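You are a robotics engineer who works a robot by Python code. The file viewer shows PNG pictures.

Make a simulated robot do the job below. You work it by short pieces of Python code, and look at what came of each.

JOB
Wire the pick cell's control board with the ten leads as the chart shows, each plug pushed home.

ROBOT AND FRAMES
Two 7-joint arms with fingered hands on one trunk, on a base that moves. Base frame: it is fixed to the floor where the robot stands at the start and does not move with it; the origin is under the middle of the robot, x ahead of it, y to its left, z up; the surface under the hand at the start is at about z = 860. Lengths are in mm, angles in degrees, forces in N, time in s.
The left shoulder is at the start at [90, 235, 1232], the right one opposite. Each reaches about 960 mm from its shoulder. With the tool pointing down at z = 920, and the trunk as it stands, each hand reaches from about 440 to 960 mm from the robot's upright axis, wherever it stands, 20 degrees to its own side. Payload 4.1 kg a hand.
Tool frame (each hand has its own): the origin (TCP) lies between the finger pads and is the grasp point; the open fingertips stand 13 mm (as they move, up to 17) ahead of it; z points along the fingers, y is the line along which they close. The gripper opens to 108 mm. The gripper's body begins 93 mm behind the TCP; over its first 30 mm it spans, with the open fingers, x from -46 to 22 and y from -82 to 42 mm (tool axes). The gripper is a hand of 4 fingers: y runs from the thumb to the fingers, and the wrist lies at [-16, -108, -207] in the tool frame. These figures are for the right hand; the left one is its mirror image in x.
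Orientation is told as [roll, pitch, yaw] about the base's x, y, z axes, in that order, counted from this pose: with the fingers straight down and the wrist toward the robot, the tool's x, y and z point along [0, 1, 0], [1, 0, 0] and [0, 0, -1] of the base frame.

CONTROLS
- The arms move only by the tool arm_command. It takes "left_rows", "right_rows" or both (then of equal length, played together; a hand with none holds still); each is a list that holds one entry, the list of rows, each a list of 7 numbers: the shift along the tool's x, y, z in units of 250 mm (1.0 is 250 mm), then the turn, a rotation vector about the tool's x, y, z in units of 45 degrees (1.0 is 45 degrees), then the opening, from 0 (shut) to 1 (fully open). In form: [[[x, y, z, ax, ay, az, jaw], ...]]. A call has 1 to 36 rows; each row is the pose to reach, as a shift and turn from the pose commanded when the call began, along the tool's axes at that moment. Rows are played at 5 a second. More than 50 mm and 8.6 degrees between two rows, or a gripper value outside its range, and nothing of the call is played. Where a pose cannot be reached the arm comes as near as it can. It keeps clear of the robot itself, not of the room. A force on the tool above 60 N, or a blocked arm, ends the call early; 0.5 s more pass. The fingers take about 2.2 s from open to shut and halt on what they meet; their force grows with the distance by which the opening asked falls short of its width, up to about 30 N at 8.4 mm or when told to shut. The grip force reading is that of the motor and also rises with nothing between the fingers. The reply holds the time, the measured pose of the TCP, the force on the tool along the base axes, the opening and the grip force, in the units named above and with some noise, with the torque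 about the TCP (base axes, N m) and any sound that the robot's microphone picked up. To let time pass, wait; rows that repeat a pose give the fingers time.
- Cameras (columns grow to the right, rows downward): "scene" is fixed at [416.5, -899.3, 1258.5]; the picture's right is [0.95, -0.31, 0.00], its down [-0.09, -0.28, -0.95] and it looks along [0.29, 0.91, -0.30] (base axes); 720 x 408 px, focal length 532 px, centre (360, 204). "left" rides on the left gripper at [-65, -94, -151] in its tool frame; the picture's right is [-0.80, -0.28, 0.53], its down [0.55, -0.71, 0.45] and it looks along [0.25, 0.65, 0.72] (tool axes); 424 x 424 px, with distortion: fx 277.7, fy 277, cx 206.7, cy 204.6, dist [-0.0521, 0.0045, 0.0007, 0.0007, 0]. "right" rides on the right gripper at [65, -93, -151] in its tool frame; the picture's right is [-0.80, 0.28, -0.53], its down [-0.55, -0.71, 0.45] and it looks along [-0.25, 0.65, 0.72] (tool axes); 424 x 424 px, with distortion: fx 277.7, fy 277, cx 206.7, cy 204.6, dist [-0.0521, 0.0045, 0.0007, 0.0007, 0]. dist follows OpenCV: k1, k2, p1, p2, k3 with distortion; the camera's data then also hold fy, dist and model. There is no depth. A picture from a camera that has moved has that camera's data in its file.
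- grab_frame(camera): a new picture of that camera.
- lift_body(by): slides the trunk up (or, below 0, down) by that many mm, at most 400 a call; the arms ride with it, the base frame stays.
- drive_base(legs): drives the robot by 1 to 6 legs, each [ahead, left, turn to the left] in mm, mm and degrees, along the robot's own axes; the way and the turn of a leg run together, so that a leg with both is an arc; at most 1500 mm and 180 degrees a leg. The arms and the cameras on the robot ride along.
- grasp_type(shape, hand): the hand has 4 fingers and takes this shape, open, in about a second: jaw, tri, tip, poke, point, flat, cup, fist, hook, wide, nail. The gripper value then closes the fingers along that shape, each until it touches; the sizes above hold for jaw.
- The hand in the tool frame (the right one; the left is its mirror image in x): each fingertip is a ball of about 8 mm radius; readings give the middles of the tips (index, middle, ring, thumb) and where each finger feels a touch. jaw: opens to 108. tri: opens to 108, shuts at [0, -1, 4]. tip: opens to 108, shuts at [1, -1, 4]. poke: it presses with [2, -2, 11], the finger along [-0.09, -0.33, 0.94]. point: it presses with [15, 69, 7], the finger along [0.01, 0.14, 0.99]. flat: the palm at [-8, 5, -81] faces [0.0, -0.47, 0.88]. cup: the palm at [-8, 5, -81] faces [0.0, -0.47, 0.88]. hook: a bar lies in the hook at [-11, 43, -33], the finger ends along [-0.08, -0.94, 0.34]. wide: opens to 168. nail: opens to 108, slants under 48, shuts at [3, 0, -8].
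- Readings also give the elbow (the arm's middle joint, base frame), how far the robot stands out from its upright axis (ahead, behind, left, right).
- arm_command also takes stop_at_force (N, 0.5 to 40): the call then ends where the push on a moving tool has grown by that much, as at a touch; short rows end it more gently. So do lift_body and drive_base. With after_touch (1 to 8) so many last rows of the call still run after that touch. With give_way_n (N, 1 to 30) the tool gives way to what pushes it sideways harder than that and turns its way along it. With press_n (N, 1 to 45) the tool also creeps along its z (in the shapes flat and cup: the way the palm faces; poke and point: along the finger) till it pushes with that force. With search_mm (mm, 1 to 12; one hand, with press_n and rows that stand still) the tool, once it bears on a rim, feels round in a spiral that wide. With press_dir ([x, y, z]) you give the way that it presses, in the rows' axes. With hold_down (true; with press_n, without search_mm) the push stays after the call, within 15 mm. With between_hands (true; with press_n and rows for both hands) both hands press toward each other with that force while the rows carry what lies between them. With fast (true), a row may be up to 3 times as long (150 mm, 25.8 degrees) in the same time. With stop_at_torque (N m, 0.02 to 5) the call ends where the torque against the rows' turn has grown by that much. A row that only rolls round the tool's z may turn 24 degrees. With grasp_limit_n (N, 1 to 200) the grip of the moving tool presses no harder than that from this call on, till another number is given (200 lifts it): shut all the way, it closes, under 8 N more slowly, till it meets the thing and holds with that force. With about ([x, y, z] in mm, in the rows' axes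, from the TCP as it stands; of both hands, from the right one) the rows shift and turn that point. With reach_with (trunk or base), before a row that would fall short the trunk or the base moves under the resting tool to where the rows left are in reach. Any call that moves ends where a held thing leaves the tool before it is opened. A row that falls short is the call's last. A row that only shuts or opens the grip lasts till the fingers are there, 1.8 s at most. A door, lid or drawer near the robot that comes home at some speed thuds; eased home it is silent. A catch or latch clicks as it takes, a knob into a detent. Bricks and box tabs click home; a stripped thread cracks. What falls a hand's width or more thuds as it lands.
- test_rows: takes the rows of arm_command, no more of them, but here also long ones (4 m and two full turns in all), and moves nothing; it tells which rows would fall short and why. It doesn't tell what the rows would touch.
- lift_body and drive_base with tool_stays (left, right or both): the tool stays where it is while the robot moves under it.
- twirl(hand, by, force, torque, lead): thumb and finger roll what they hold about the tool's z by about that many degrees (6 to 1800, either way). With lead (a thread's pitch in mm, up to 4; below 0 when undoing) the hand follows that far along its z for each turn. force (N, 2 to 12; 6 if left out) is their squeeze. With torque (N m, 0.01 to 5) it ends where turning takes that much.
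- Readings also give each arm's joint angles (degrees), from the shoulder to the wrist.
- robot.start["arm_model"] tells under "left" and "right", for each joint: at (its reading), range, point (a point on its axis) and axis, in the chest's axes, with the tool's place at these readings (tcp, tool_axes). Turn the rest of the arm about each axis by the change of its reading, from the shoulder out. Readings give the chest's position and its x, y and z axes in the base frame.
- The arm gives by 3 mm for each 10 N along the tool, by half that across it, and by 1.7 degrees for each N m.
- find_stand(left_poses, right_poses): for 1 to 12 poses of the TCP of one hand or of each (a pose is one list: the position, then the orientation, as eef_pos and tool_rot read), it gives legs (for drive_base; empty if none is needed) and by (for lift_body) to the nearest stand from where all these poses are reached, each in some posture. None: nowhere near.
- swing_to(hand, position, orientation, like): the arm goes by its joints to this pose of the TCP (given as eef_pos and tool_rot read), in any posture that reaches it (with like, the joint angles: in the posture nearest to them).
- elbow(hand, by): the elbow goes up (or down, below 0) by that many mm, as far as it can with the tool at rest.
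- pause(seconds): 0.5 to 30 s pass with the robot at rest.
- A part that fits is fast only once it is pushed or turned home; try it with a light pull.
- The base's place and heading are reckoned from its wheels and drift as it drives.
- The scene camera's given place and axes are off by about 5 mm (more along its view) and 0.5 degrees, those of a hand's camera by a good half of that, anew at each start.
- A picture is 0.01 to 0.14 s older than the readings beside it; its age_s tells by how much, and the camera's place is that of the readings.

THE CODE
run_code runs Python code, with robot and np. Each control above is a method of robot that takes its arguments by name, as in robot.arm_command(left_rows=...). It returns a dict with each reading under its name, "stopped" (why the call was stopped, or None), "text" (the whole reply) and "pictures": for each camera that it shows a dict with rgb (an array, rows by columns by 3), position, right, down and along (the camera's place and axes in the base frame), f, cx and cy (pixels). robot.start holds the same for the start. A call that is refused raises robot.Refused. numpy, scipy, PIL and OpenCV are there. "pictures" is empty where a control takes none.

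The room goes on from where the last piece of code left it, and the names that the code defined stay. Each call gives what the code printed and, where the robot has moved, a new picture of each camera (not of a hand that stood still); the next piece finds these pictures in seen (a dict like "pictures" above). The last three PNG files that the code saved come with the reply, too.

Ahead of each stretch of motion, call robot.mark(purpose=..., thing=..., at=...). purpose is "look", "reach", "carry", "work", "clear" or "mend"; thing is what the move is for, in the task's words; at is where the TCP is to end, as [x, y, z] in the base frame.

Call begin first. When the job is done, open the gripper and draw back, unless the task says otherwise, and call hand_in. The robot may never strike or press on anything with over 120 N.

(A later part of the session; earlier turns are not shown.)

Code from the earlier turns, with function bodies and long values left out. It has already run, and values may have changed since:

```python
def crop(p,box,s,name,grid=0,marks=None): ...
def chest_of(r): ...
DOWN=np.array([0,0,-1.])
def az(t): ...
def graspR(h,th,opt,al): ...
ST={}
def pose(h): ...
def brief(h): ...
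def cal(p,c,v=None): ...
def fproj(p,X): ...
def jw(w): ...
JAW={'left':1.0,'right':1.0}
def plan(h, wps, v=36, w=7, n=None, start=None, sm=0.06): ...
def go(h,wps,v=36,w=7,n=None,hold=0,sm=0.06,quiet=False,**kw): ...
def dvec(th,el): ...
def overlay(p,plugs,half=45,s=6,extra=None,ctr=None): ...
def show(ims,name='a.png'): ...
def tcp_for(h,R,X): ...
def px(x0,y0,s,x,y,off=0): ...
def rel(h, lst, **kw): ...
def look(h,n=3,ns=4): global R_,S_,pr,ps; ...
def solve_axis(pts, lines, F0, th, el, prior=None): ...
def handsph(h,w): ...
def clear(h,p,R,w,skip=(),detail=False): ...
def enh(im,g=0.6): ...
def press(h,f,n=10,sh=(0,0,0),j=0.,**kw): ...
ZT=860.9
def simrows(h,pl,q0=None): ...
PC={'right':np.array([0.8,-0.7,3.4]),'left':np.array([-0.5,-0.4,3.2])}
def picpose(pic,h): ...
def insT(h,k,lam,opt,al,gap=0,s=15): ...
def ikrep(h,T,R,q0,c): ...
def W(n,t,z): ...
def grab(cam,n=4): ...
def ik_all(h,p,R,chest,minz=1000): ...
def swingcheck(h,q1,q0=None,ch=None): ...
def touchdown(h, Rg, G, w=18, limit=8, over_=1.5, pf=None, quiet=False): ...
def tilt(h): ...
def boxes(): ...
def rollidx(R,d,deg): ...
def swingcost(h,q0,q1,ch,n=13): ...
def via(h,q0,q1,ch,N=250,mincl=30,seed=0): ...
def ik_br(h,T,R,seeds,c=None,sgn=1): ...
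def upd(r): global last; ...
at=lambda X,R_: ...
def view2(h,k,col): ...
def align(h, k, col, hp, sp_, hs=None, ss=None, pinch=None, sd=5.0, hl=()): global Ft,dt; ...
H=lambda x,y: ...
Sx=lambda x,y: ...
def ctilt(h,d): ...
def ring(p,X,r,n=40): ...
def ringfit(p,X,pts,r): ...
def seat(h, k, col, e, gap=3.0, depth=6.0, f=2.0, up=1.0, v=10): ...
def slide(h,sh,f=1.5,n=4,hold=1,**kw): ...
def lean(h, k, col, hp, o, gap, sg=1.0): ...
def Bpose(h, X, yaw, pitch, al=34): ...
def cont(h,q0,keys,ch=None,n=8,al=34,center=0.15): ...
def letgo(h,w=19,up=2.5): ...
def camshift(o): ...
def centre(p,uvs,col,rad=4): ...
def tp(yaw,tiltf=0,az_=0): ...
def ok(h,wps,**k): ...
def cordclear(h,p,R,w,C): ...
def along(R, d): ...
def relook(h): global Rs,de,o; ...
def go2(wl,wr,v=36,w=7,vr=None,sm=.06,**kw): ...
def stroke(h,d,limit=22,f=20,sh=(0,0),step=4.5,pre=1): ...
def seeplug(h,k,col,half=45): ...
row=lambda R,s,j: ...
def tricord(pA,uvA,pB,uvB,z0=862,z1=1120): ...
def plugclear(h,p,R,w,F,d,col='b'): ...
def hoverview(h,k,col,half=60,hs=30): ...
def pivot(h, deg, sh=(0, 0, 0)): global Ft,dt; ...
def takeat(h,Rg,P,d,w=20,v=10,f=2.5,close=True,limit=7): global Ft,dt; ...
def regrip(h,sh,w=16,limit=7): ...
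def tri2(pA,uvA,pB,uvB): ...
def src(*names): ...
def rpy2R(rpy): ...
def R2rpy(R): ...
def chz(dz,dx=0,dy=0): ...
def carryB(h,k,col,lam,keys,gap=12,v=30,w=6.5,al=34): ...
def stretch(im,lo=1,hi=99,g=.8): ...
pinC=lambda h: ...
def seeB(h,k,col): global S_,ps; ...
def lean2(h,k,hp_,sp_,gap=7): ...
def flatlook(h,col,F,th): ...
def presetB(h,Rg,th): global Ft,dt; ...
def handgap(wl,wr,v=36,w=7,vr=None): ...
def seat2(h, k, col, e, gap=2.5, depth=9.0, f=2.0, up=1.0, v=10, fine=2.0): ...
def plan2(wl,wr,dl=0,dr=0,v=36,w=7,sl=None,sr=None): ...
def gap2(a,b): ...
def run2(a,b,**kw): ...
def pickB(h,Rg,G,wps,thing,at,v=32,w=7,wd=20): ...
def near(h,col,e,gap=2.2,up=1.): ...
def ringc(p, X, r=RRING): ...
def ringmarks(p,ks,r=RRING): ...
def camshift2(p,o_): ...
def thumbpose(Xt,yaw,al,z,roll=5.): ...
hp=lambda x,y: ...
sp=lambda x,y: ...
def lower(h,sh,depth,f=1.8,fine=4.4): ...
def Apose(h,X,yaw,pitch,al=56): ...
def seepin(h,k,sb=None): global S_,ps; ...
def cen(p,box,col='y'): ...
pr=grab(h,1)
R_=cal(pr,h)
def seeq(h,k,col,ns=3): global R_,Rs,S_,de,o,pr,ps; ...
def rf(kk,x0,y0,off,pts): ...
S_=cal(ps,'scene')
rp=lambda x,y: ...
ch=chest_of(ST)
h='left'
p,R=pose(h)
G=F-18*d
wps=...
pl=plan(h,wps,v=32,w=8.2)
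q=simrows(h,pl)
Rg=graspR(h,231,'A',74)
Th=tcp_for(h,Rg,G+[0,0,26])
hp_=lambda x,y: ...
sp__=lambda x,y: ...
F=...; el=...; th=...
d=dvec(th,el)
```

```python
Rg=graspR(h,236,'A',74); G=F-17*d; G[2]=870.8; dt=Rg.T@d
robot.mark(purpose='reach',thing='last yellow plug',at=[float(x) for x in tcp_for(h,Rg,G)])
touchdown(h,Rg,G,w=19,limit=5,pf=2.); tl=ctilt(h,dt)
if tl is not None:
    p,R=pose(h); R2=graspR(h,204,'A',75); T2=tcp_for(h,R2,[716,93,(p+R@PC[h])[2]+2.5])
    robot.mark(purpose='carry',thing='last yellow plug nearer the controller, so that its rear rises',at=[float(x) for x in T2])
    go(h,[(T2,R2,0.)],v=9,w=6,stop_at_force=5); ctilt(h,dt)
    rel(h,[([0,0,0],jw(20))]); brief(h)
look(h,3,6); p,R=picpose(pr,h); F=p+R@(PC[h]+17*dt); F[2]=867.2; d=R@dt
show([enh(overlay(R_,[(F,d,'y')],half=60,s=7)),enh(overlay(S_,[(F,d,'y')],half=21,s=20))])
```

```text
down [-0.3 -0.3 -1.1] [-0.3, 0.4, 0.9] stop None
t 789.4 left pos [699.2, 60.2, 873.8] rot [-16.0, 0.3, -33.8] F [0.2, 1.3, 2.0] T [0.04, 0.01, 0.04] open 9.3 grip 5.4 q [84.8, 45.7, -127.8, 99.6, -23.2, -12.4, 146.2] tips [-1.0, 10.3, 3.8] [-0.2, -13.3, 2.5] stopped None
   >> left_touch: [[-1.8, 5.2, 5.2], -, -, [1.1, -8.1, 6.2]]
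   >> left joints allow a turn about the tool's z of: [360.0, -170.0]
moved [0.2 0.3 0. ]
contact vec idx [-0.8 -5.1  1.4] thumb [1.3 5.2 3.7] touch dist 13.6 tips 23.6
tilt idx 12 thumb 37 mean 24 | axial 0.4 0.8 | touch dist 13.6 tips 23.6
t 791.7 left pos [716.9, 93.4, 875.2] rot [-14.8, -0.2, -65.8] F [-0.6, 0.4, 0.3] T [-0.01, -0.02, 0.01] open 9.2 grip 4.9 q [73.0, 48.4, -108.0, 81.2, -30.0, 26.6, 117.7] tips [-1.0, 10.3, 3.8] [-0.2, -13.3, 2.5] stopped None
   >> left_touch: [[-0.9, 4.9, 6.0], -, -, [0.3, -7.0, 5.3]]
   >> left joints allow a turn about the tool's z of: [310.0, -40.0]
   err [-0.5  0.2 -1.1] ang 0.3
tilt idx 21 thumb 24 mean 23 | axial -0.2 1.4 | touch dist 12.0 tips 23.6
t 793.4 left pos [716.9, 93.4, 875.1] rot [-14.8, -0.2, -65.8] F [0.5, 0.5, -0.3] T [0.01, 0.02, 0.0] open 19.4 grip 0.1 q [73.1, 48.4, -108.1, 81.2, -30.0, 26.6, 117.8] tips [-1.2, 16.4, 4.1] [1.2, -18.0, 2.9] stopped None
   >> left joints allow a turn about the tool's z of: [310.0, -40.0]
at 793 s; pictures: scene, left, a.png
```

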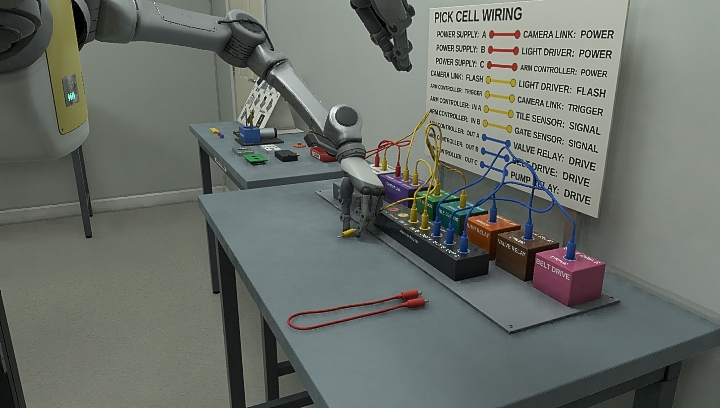

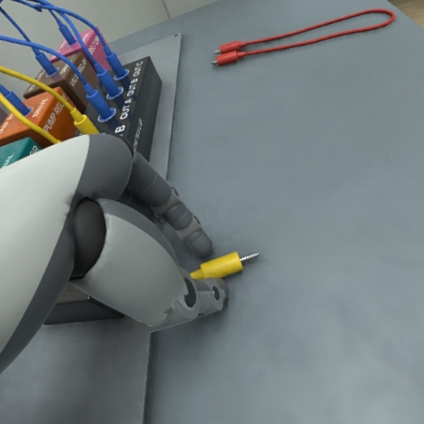

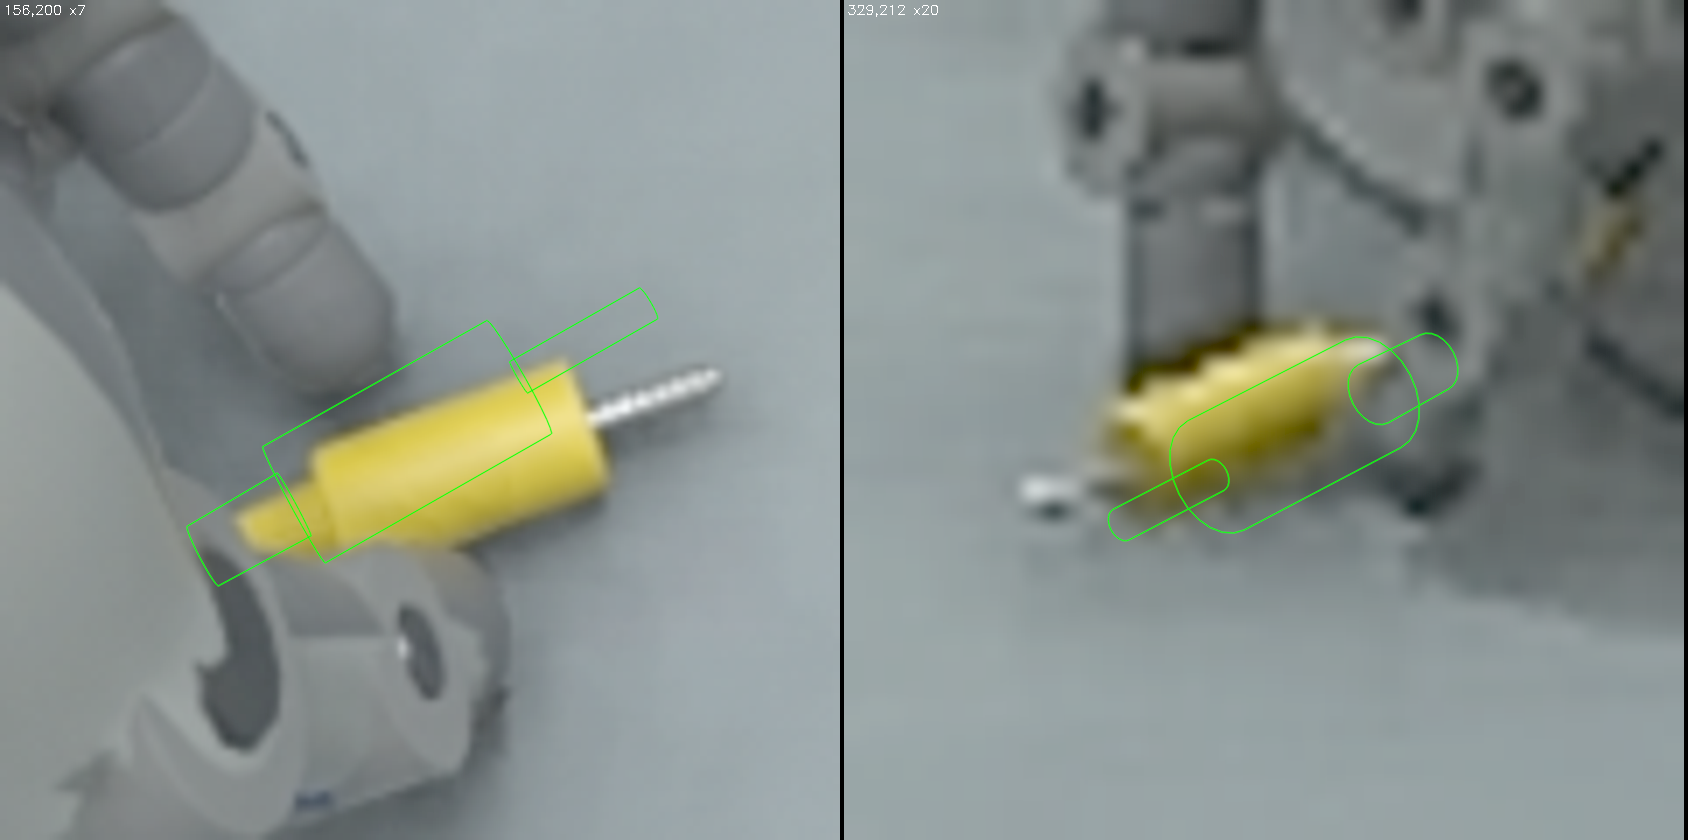

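```python
hp_=lambda x,y:px(156,200,7,x,y); sp__=lambda x,y:px(329,212,20,x,y,844)
F,th,el=solve_axis([(R_,14.7,hp_(726,374),.5),(R_,0,hp_(586,422),.4),(R_,-25,hp_(335,515),.5),(S_,14.7,sp__(1025,502),.4),(S_,0,sp__(1140,465),.4),(S_,-25,sp__(1345,392),.6)],[],F,205,-12,prior=lambda F,d:[(F[2]-867.1)/.7])
d=dvec(th,el); print(F-19*d)
c=np.array(ST[h+'_fingertips']); m=p+R@(c[0]+c[3])/2; v=m-F; print('s',v@d,'off',v-(v@d)*d)
show([enh(overlay(R_,[(F,d,'y')],half=60,s=7)),enh(overlay(S_,[(F,d,'y')],half=21,s=20))])
```

```text
F [696.   87.4 867.2] th,el [201.5  -3.5] sd [0.2 0.2 0.4 1.1 1.8] res [ 0.7 -0.7 -1.2  0.9  0.4 -0.5 -0.   0.4 -0.1 -0.1 -1.3  0.4  0.2]
[713.6  94.3 868.4]
s -21.461688964299487 off [ 1.2 -3.4  2. ]
at 793 s; pictures: a.png
```

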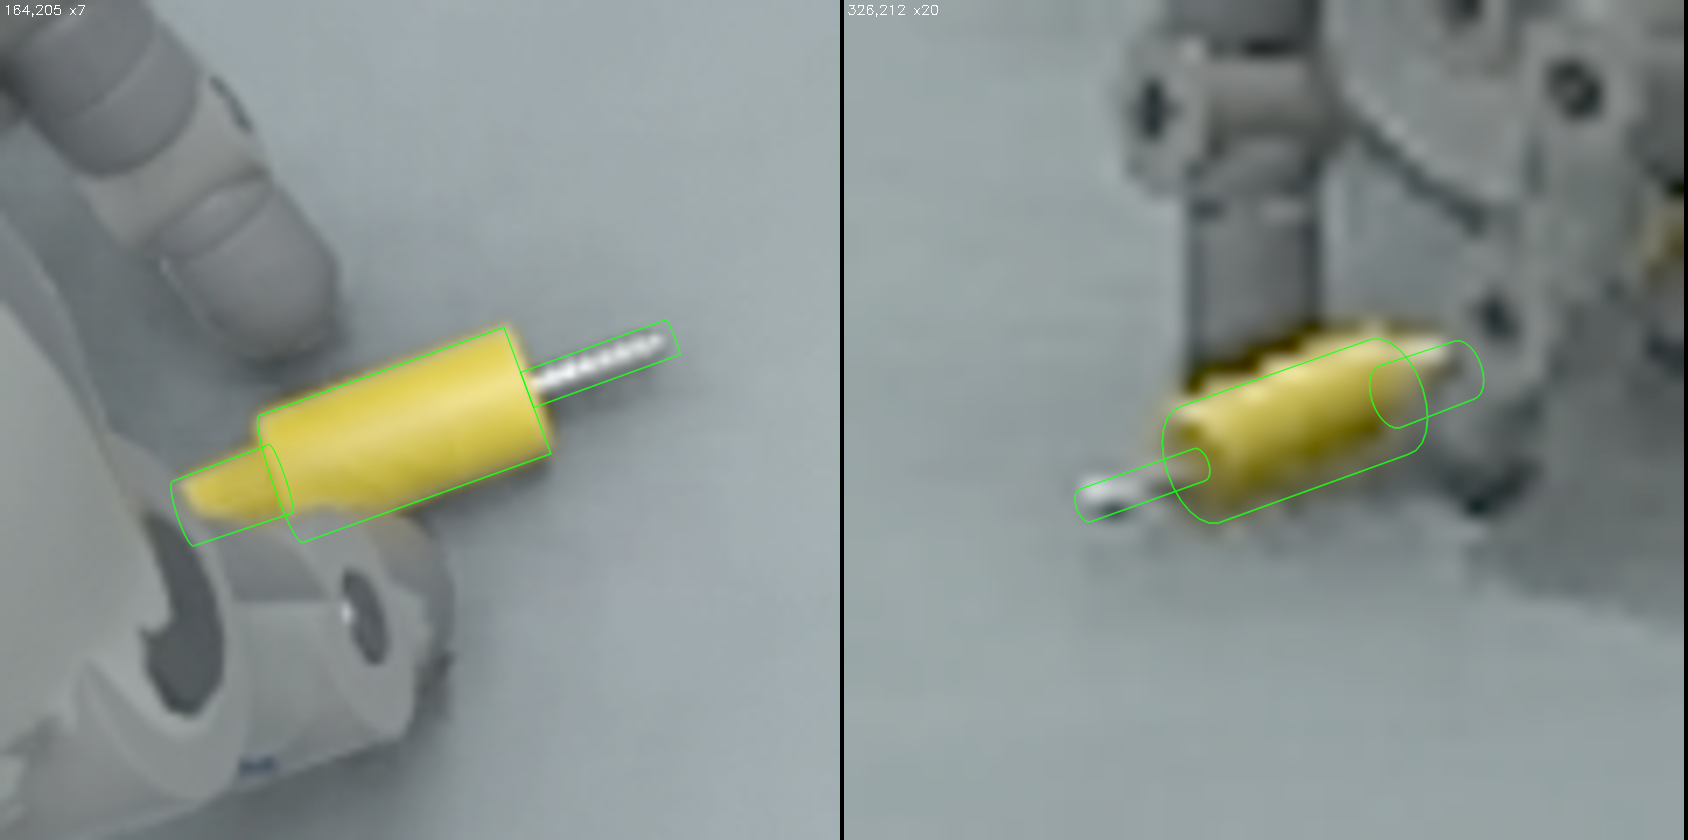

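```python
prr=grab('right',4); RR_=cal(prr,'right'); print(ST['left_touch'],ST['left_fingertips'])
u_=fproj(RR_,F)[0].astype(int); print(u_)
A=handsph(h,20); X=p+A[:,:3]@R.T; 
show([enh(crop(RR_,(u_[0]-25,u_[1]-45,u_[0]+75,u_[1]+55),9,'c.png')),enh(crop(S_,(335,180,435,250),9,'c.png'))])
low=X[:,2]-A[:,3]-ZT; v=X-F; s_=-(v@az(th)); lat=v@az(th+90)
for i in np.argsort(s_):
    if abs(lat[i])<A[i,3]+6 and low[i]<60: print('s %.0f lat %.0f low %.0f'%(s_[i],lat[i],low[i]),A[i])
```

```text
None [[-1.2, 16.4, 4.1], [9.1, -3.4, -55.1], [26.8, -8.2, -60.0], [1.2, -18.0, 2.9]]
[131 174]
s 20 lat -14 low 3 [ -1.  -18.5   2.    8.5]
s 22 lat -15 low 8 [ -0.8 -19.6  -4.5   9.4]
s 41 lat 4 low 34 [ 10.    0.  -34.    9.5]
s 41 lat 11 low 34 [ 10.    7.8 -34.    9.5]
s 42 lat 3 low 38 [ 10.   -1.  -38.    9.1]
s 43 lat 1 low 42 [ 10.   -2.  -42.    8.8]
s 44 lat 0 low 46 [ 10.   -3.  -46.    8.4]
s 45 lat -1 low 51 [ 10.  -4. -50.   8.]
s 59 lat 1 low 36 [ 27.   -2.  -41.    9.5]
s 59 lat 9 low 35 [ 27.2   5.8 -40.2   9.5]
s 60 lat -1 low 41 [ 27.   -3.2 -45.2   9.1]
s 61 lat -2 low 45 [ 27.   -4.5 -49.5   8.8]
s 62 lat -3 low 50 [ 27.   -5.8 -53.8   8.4]
s 63 lat -4 low 54 [ 27.  -7. -58.   8.]
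at 793 s; pictures: c.png, a.png
```

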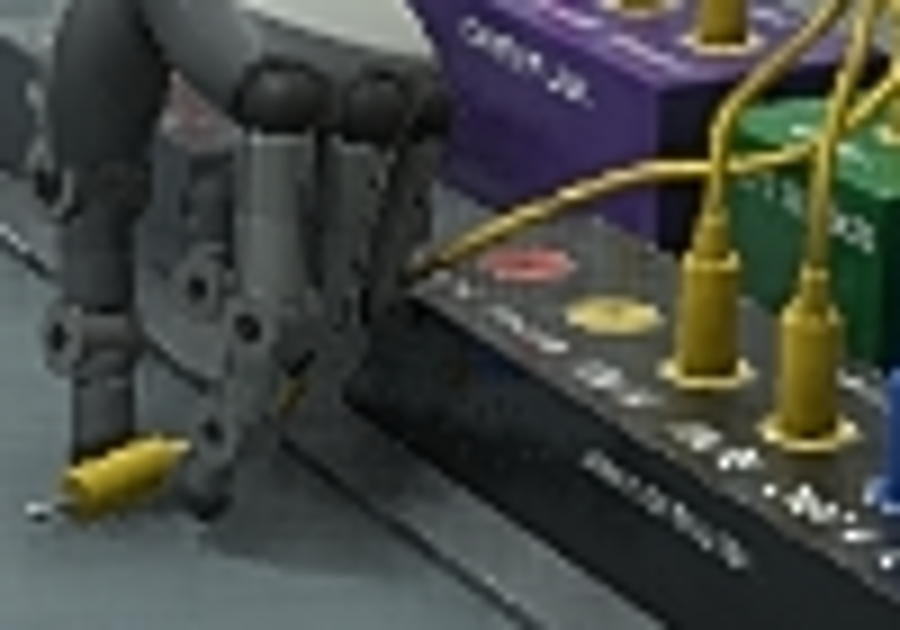

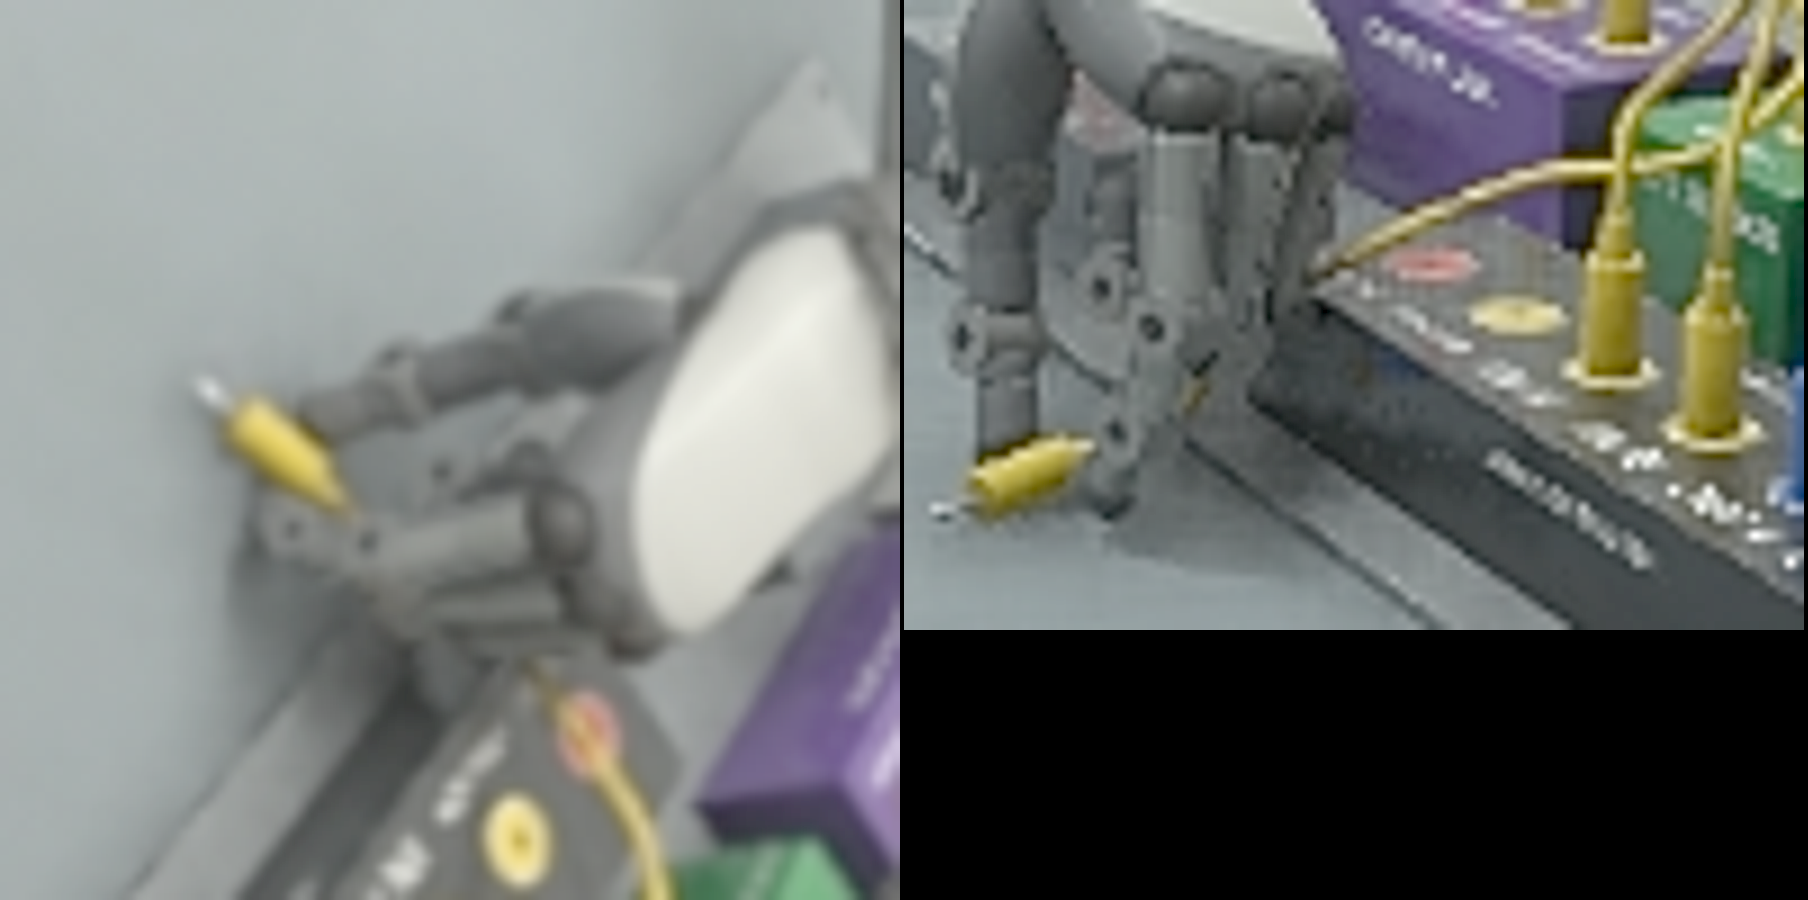

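```python
import types
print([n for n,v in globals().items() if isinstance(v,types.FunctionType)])
for al in [56,64,72,80]:
  for lam in [165,180]:
    T,Ri=insT(h,'AT',lam,'A',al,gap=0,s=15); print(al,lam,clear(h,T,Ri,17,skip=('plugAIA',),detail=True),clear(h,T,Ri,17,skip=('ctrl','plugAIA'),detail=True),clear(h,T,Ri,17,skip=('ctrl',),detail=True))
for al in [70,80,90]:
  for t_ in [60,75]:
    Rg=graspR(h,188,'A',al); T=tcp_for(h,Rg,W(756,t_,871.5)); print('gap',al,t_,clear(h,T,Rg,18,skip=('table','board'),detail=True))
print(boxes()['psu'])
```

```text
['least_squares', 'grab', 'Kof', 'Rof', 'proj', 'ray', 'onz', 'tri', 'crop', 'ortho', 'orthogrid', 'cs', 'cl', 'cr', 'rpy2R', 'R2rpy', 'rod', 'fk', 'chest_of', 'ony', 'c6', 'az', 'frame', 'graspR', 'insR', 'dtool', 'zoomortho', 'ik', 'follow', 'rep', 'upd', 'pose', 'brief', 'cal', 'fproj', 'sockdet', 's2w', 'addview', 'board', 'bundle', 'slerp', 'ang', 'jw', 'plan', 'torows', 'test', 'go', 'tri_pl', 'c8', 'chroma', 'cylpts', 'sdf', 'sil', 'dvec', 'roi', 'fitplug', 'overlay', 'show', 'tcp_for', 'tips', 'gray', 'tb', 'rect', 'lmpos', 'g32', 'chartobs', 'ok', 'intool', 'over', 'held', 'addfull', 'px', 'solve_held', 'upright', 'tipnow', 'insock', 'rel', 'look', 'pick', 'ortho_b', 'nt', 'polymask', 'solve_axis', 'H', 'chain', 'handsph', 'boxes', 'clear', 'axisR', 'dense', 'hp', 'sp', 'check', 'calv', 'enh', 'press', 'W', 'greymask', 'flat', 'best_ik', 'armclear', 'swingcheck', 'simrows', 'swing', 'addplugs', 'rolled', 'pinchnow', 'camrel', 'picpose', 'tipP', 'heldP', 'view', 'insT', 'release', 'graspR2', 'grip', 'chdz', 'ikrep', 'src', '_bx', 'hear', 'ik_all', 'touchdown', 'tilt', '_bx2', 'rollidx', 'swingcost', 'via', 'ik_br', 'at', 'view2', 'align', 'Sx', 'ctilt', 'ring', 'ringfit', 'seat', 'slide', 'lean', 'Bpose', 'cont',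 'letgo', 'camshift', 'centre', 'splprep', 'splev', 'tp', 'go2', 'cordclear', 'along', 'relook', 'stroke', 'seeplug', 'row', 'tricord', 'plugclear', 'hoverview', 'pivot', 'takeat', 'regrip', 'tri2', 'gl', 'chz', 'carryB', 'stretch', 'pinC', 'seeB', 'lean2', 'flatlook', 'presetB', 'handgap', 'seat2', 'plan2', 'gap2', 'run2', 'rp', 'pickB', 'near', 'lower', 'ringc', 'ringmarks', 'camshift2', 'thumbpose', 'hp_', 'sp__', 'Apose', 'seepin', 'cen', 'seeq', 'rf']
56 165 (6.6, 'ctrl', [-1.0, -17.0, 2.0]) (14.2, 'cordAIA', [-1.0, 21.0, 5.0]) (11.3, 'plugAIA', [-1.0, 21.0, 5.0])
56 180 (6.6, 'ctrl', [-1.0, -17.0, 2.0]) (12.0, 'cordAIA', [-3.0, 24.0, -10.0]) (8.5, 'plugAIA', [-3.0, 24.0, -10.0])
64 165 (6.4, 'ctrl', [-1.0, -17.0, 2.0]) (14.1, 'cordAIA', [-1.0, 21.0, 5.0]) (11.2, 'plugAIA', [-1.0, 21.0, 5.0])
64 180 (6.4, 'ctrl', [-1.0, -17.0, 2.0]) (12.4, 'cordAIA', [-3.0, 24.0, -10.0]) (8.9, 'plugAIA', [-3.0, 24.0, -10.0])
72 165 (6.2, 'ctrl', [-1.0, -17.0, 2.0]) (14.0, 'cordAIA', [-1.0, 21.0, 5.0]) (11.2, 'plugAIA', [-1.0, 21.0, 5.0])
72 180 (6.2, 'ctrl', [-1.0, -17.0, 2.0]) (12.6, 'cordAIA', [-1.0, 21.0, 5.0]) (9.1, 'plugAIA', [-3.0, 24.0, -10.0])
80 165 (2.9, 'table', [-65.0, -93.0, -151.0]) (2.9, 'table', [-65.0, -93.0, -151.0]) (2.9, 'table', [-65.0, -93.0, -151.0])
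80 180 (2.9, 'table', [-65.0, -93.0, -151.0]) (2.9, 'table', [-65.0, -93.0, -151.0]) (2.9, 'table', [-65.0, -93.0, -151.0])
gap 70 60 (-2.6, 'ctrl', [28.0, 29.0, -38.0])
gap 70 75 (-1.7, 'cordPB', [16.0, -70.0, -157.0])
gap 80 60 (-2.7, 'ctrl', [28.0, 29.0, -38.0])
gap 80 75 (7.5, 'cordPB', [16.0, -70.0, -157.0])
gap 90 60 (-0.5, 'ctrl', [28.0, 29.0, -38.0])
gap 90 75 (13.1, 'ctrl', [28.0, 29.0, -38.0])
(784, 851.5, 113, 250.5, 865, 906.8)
at 793 s; pictures: none, as the robot has not moved
```

```python
ch=chest_of(ST)
for X in [(640,230),(670,215),(660,280),(620,160)]:
  for t_ in [135,150,165]:
    Rg=graspR(h,t_,'B',34); T=tcp_for(h,Rg,[X[0],X[1],870]); r=ik_all(h,T,Rg,ch)[:1]; print(X,t_,clear(h,T,Rg,18,('table',),True),r and r[0][:2])
```

```text
(640, 230) 135 (34.8, 'psu', [-10.0, 33.0, -85.0]) (14, [86, 18, -123, 69, -96, 101, -87])
(640, 230) 150 (20.2, 'psu', [-5.0, 25.0, -100.0]) (11, [84, 20, -121, 84, 98, -104, 117])
(640, 230) 165 (-16.5, 'ctrl', [-65.0, -93.0, -151.0]) (9, [83, 21, -119, 74, 107, -106, 119])
(670, 215) 135 (17.3, 'board', [-8.0, 39.0, -40.0]) (13, [85, 16, -122, 60, -97, 102, -93])
(670, 215) 150 (-1.9, 'ctrl', [-65.0, -93.0, -151.0]) (9, [83, 17, -120, 74, 97, -106, 112])
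(670, 215) 165 (-24.0, 'ctrl', [-65.0, -93.0, -151.0]) (5, [81, 17, -117, 63, 105, -110, 113])
(660, 280) 135 (7.1, 'psu', [-10.0, 33.0, -85.0]) (16, [84, 24, -123, 68, -101, 99, -90])
(660, 280) 150 (-0.8, 'psu', [-10.0, 33.0, -85.0]) (11, [82, 26, -120, 82, 92, -104, 113])
(660, 280) 165 (-3.2, 'psu', [-10.0, 33.0, -85.0]) (8, [80, 25, -118, 72, 102, -107, 114])
(620, 160) 135 (58.6, 'ctrl', [-5.0, 25.0, -100.0]) (13, [89, 11, -124, 90, 96, -102, 119])
(620, 160) 150 (46.2, 'board', [-65.0, -93.0, -151.0]) (11, [87, 12, -121, 81, 105, -104, 121])
(620, 160) 165 (10.5, 'cordAIA', [16.0, -108.0, -207.0]) (8, [84, 14, -118, 72, 113, -107, 124])
at 793 s; pictures: none, as the robot has not moved
```

```python
Rg=graspR(h,201,'A',75); G=F-14*d; G[2]=870.8; dt=Rg.T@d; T=tcp_for(h,Rg,G)
def sw(X,t_): R2=graspR(h,t_,'A',75); return (tcp_for(h,R2,[X[0],X[1],871.5]),R2,0.)
wps=[sw((680,115),178),sw((660,160),150),sw((646,208),130)]
pl=plan(h,wps,v=16,w=6.5,start=(T,Rg,0.)); print([clear(h,a,b,12,('table',),True)[:2] for a,b,j in pl])
if ok(h,[(T,Rg,0.)]+wps):
    robot.mark(purpose='reach',thing='last yellow plug',at=[float(x) for x in T])
    p,R=picpose(pr,h); pm,_=pose(h); go(h,[(T+pm-p+[0,0,1.5],Rg,jw(20))],v=5,w=3,stop_at_force=2.5,quiet=True)
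    press(h,2.,n=3,grasp_limit_n=5); JAW[h]=0; tl=ctilt(h,dt)
    if tl is not None:
        robot.mark(purpose='carry',thing='last yellow plug to where it can be taken flat',at=[float(x) for x in wps[-1][0]])
        p,R=pose(h); wps=[(np.r_[a[:2],p[2]],b,j) for a,b,j in wps]
        go(h,wps,v=16,w=6.5,press_n=1.5,press_dir=[float(a) for a in R.T@DOWN]); ctilt(h,dt)
look(h,2,4); p,R=picpose(pr,h); F=p+R@(PC[h]+14*dt); F[2]=867.2; d=R@dt
show([enh(overlay(R_,[(F,d,'y')],half=60,s=7)),enh(overlay(S_,[(F,d,'y')],half=21,s=20))])
```

```text
[(15.4, 'ctrl'), (22.5, 'ctrl'), (32.4, 'ctrl'), (42.0, 'ctrl'), (45.5, 'cordPB'), (43.9, 'cordPB'), (43.3, 'cordPB'), (43.5, 'cordPB'), (43.7, 'cordPB'), (42.9, 'cordPB'), (42.0, 'cordPB'), (41.5, 'cordPB'), (41.3, 'cordPB')]
15 rows: every row is in reach
t 796.8 left pos [708.1, 94.4, 878.2] rot [-15.0, -0.2, -69.2] F [-0.2, -0.5, 3.2] T [0.03, 0.02, -0.01] open 2.5 grip 4.8 q [73.1, 48.4, -107.8, 81.1, -30.4, 29.0, 115.7] tips [-1.3, 7.3, 3.4] [-0.3, -9.4, 3.5] stopped None
   >> left_touch: [[-1.3, 3.1, 6.8], -, -, [0.0, -5.0, 6.1]]
   >> left joints allow a turn about the tool's z of: [310.0, -40.0]
moved [-2.2 -1.4  1.5]
tilt idx 38 thumb 30 mean 34 | axial 1.0 0.6 | touch dist 8.2 tips 16.7
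t 799.9 left pos [648.9, 206.5, 880.3] rot [-15.4, 0.0, -139.9] F [0.1, 0.0, 1.0] T [-0.02, 0.05, 0.0] open 4.4 grip 4.2 q [76.2, 44.4, -110.1, 69.0, -44.1, 76.8, 65.3] tips [-1.5, 6.7, 2.5] [-1.0, -7.1, 1.1] stopped None
   >> left_touch: [-, -, -, [1.3, -3.6, 8.9]]
   >> left joints allow a turn about the tool's z of: [280.0, -90.0]
   err [ 2.4 -0.2  2.1] ang 0.4
no touch pair [None, None, None, [1.3, -3.6, 8.9]]
at 800 s; pictures: scene, left, a.png
```

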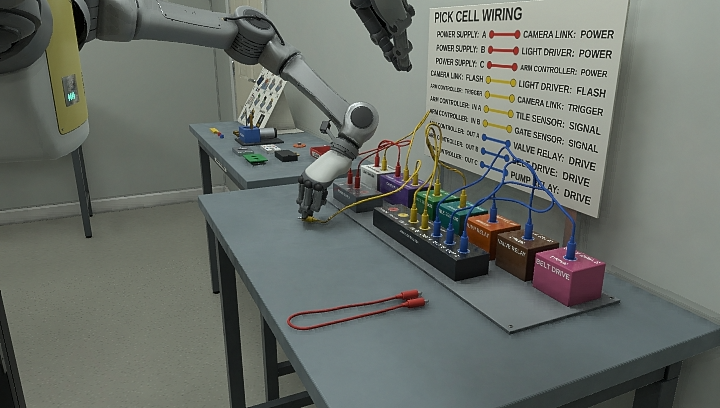

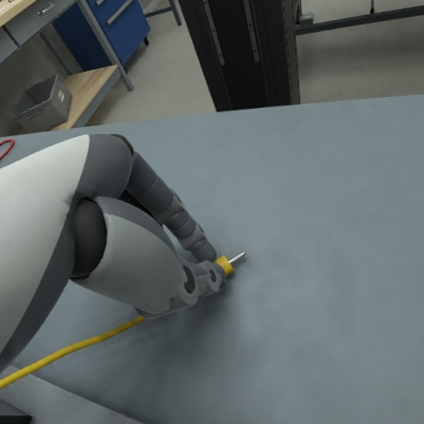

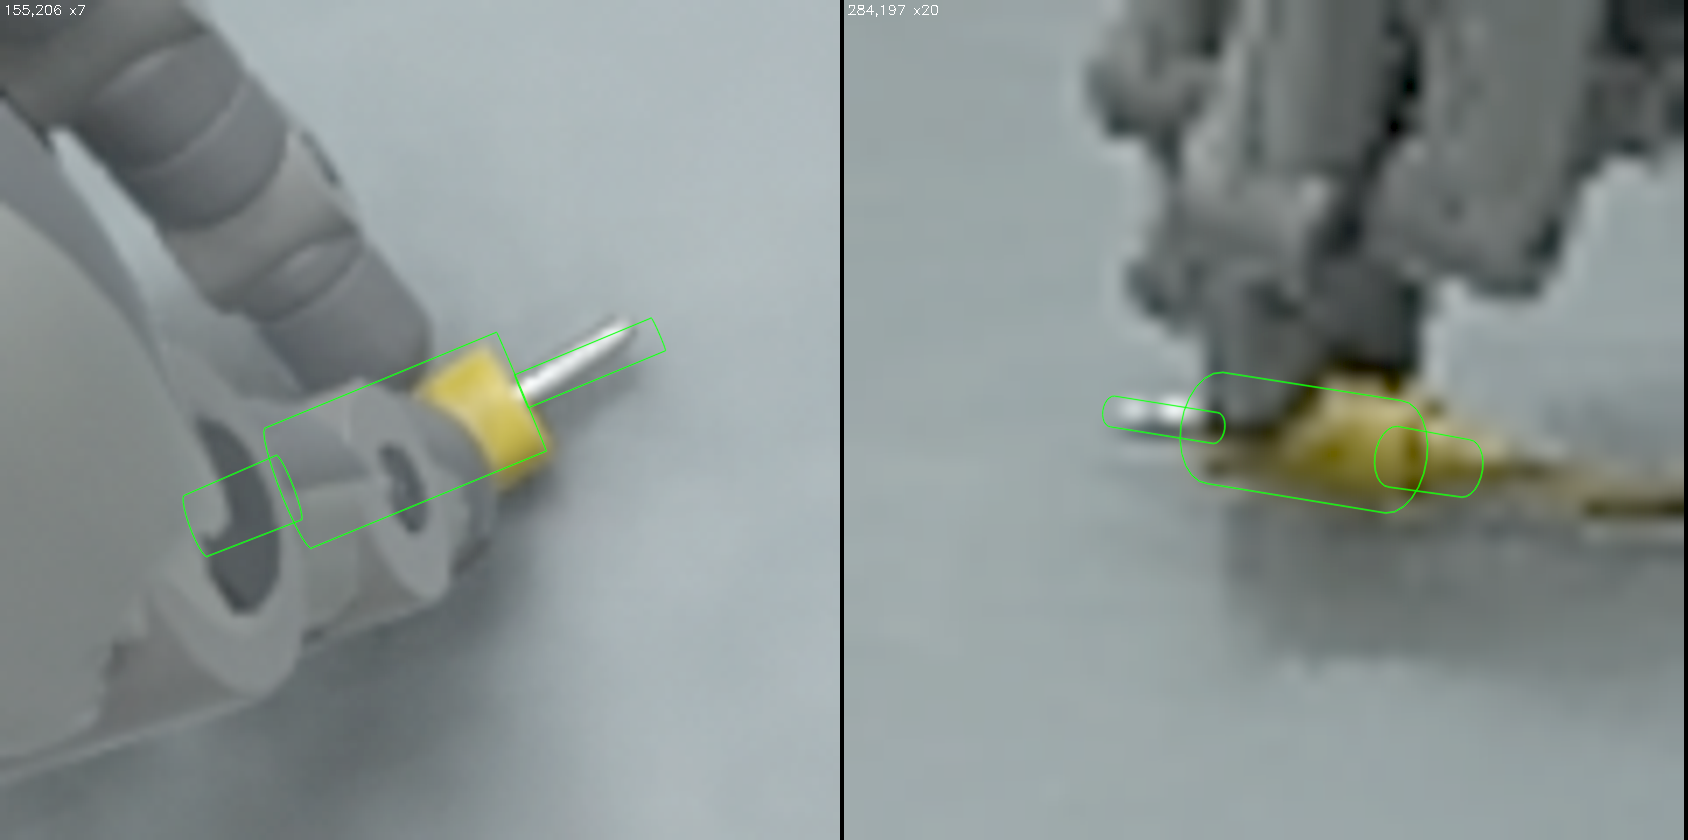

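```python
hp_=lambda x,y:px(155,206,7,x,y); sp__=lambda x,y:px(284,197,20,x,y,844)
F,th,el=solve_axis([(R_,14.7,hp_(635,318),.5),(R_,0,hp_(518,405),.4),(S_,14.7,sp__(1112,415),.6),(S_,-25,sp__(1410,450),.6)],[],F,138,0,prior=lambda F,d:[(F[2]-867.2)/.5,d[2]/.03])
d=az(th); p,R=pose(h); Rg=graspR(h,min(th,136),'B',34); Th=tcp_for(h,Rg,F-15*d+[0,0,24]); print(R2rpy(Rg))
wps=[(p+[0,0,22],R,jw(10)),(p+[-15,0,50],rpy2R([-2,0,175]),jw(19)),(p+[-22,0,55],rpy2R([22,0,110]),jw(19)),(Th+[-8,0,14],rpy2R([46,0,62]),jw(19)),(Th,Rg,jw(19))]
pl=plan(h,wps,v=30,w=8.2); print(len(pl),[clear(h,a,b,19,('table',),True)[:2] for a,b,j in pl]); q=simrows(h,pl); print(min(gap2(pl,[pose('right')+(0,)]*len(pl))))
print(ok(h,wps+[(Th-[0,0,24],Rg,0)],v=30,w=8.2))
```

```text
F [637.9 216.2 867.1] th,el [143.4   0. ] sd [0.3 0.3 0.4 1.8 1.4] res [ 0.6 -0.  -0.3 -0.3 -0.3 -0.2  1.8  0.1 -0.2  0. ]
[56.  0. 46.]
26 [(47.6, 'cordPB'), (57.4, 'cordPB'), (62.6, 'archY'), (69.1, 'archY'), (77.8, 'archY'), (83.8, 'cordPB'), (84.9, 'cordPB'), (83.9, 'cordPB'), (80.5, 'cordPB'), (77.6, 'cordPB'), (77.5, 'cordPB'), (80.5, 'cordPB'), (86.4, 'cordPB'), (94.7, 'cordPB'), (104.8, 'cordPB'), (115.8, 'cordPB'), (107.9, 'cordPB'), (97.0, 'cordAIA'), (79.5, 'cordAIA'), (66.9, 'cordAIA'), (61.3, 'cordAIA'), (55.8, 'ctrl'), (52.3, 'psu'), (44.9, 'psu'), (41.7, 'psu'), (41.1, 'psu')]
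sim: q [86, 18, -120, 66, -96, 105, -88] worst 0 minmarg 10 arm 36 maxstep 8 elbow [ 599.  222. 1264.]
244
28 rows: every row is in reach
True
at 800 s; pictures: scene
```

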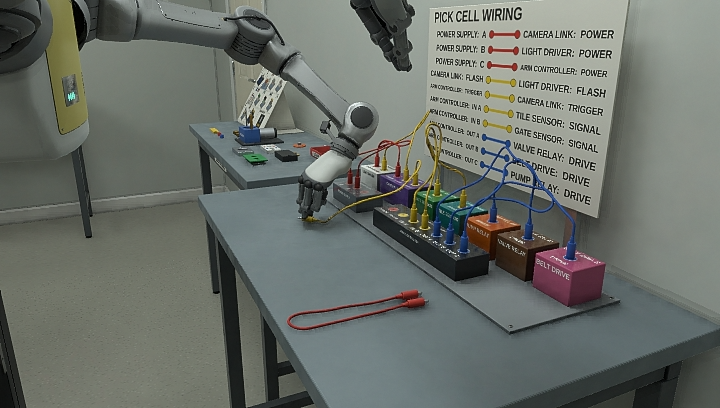

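```python
robot.mark(purpose='reach',thing='last yellow plug',at=[float(x) for x in Th-[0,0,24]])
go(h,wps,v=30,w=8.2)
look(h,3,6)
show([enh(overlay(R_,[(F,d,'y')],half=60,s=7)),enh(overlay(S_,[(F,d,'y')],half=21,s=20))])
```

```text
t 805.8 left pos [650.4, 204.7, 893.0] rot [56.2, 0.1, 45.7] F [0.2, -0.4, -0.2] T [0.02, 0.01, -0.01] open 18.9 grip 0.0 q [87.7, 17.4, -122.0, 67.8, -94.2, 103.6, -87.4] tips [0.0, 16.6, 3.7] [0.4, -18.1, 3.0] stopped None
   >> left joints allow a turn about the tool's z of: [80.0, -40.0]
   err [-1.5 -1.2 -0.3] ang 0.4
at 806 s; pictures: scene, left, a.png
```

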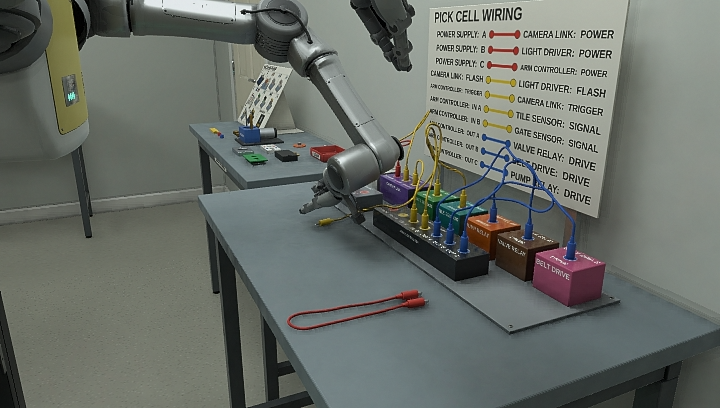

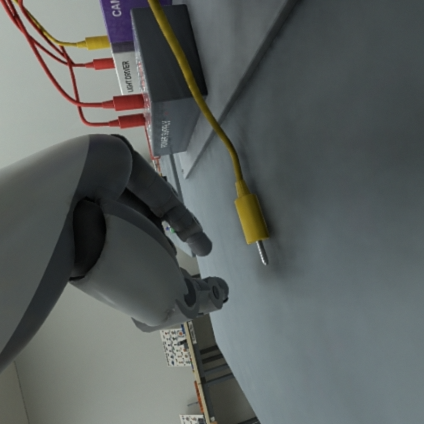

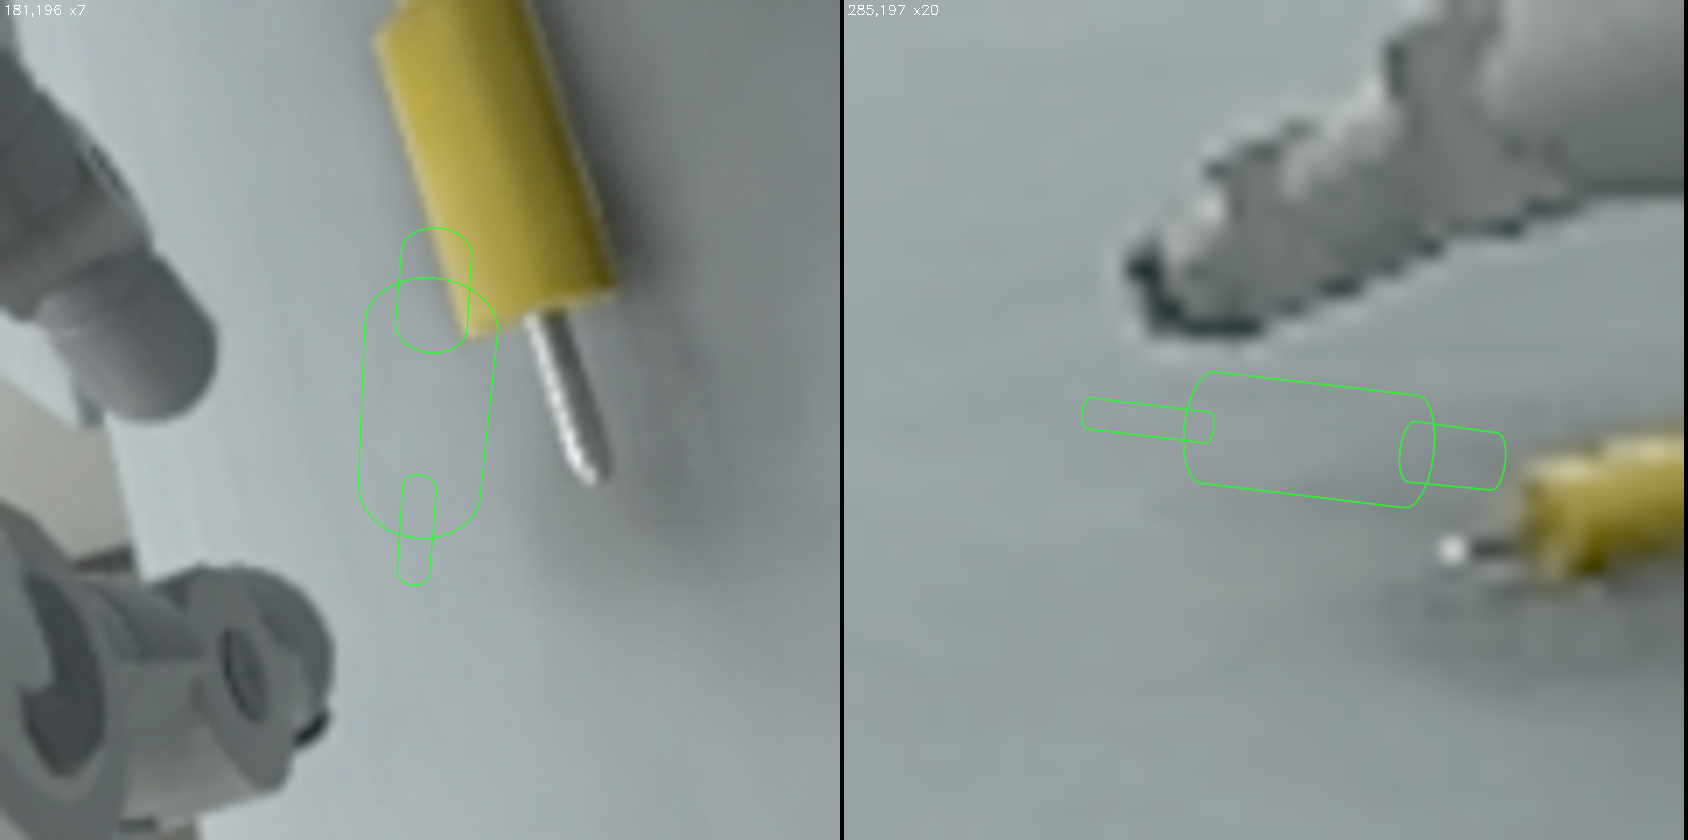

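```python
show([enh(crop(R_,(215,165,295,275),8,'c.png')),enh(crop(S_,(308,208,348,238),22,'c.png'))])
```

```text
at 806 s; pictures: c.png, a.png
```

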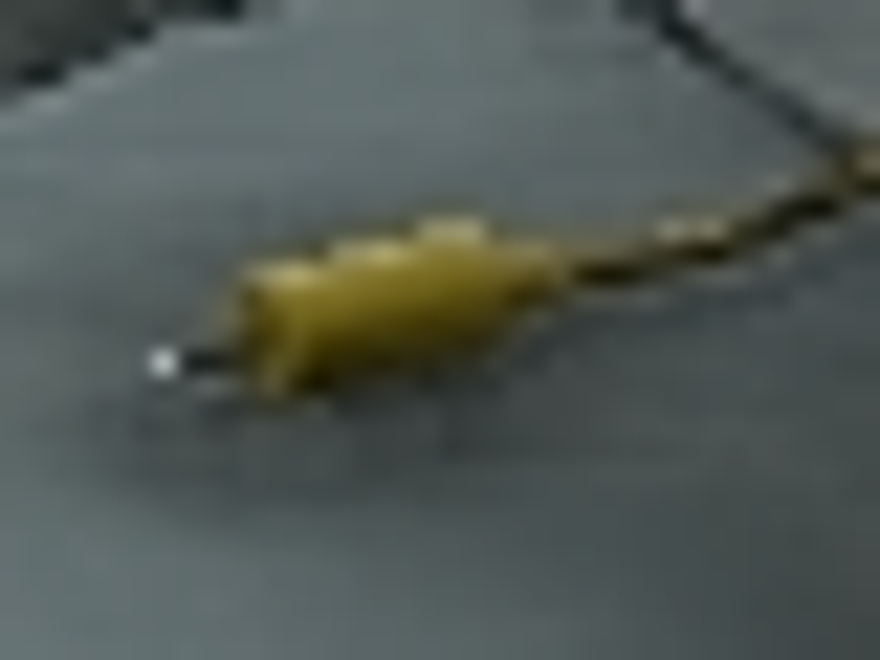

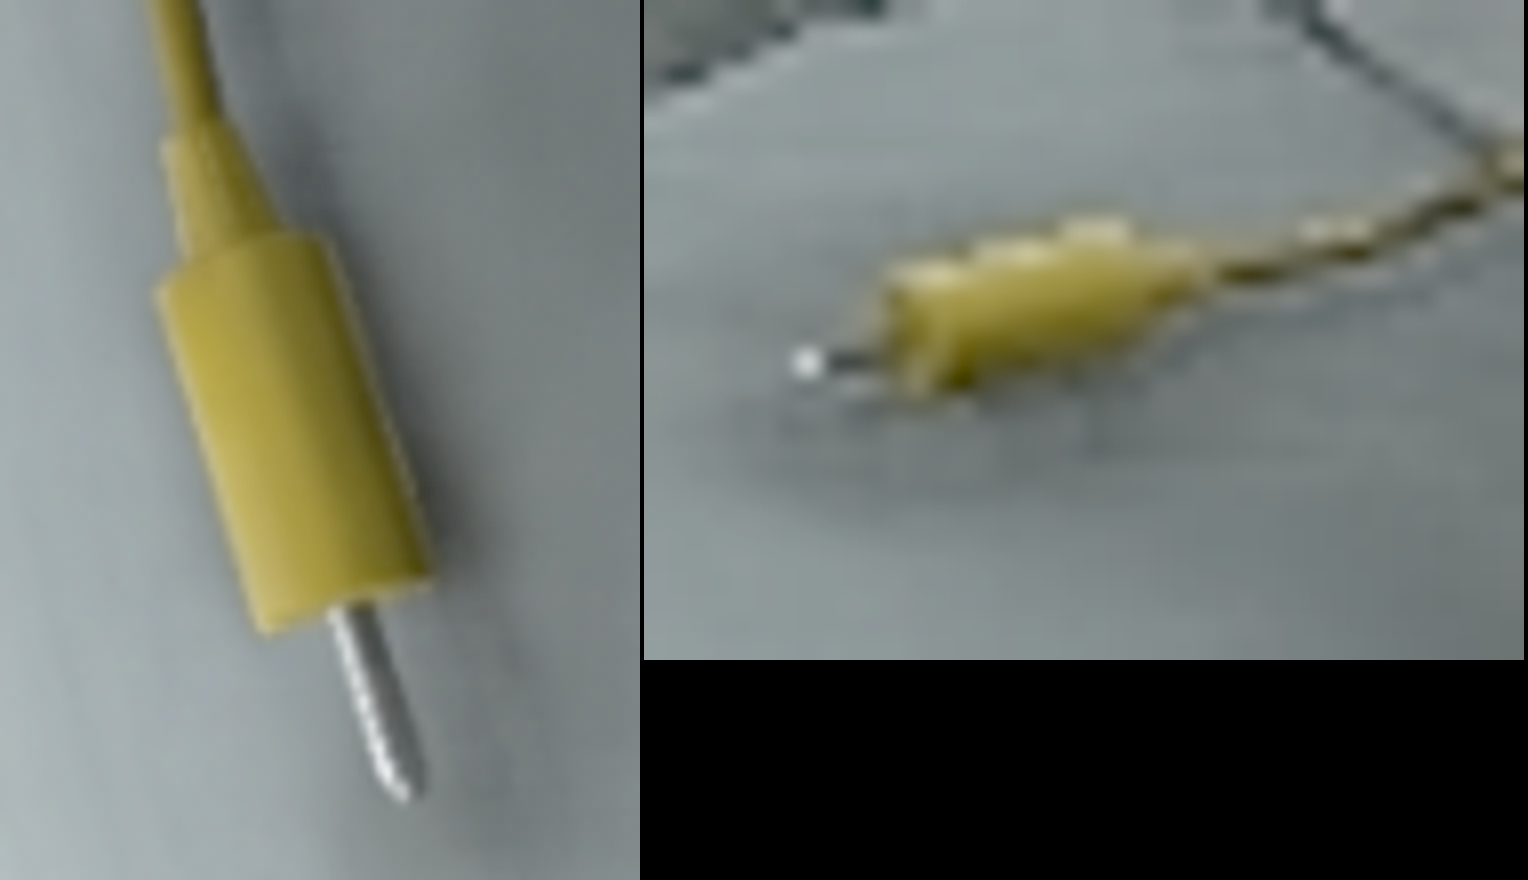

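```python
hp_=lambda x,y:px(215,165,8,x,y); sp__=lambda x,y:px(308,208,22,x,y,644)
F,th,el=solve_axis([(R_,14.7,hp_(408,803),.5),(R_,0,hp_(348,607),.4),(R_,-25,hp_(241,266),.4),(S_,14.7,sp__(795,365),.4),(S_,0,sp__(912,335),.4),(S_,-25,sp__(1135,282),.6)],[],np.array([650,150,867.]),195,0)
d=dvec(th,el); print(F-15*d)
for t_ in [th,th-12,th-20]:
  for al in [34,42]:
    Rg=graspR(h,t_,'B',al); T=tcp_for(h,Rg,F-15*d+[0,0,3]); r=ik_all(h,T,Rg,ch)[:1]; print(round(t_),al,clear(h,T,Rg,18,('table',),True),r and r[0][:2])
prr=grab('right',4); RR_=cal(prr,'right'); show([enh(crop(RR_,(70,100,220,250),6,'c.png')),enh(crop(S_,(300,150,450,250),6,'c.png'))])
```

```text
F [665.5 168.  868.4] th,el [202.5   1.2] sd [0.3 1.  0.4 2.  0.8] res [ 0.6  2.3 -1.  -2.1 -0.1 -0.2 -0.6  0.7 -0.1  0.7 -1.6  0.7]
[679.4 173.7 868.1]
203 34 (-12.8, 'cordGS', [16.0, -108.0, -207.0]) []
203 42 (-5.9, 'G', [-65.0, -93.0, -151.0]) (2, [77, 19, -105, 48, 121, -113, 136])
191 34 (-6.7, 'ctrl', [-65.0, -93.0, -151.0]) []
191 42 (0.8, 'ctrl', [-65.0, -93.0, -151.0]) (3, [79, 17, -108, 52, 116, -112, 130])
183 34 (-20.1, 'ctrl', [-65.0, -93.0, -151.0]) []
183 42 (-0.7, 'cordAIA', [16.0, -108.0, -207.0]) (5, [80, 16, -111, 56, 113, -110, 126])
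at 806 s; pictures: c.png, a.png
```

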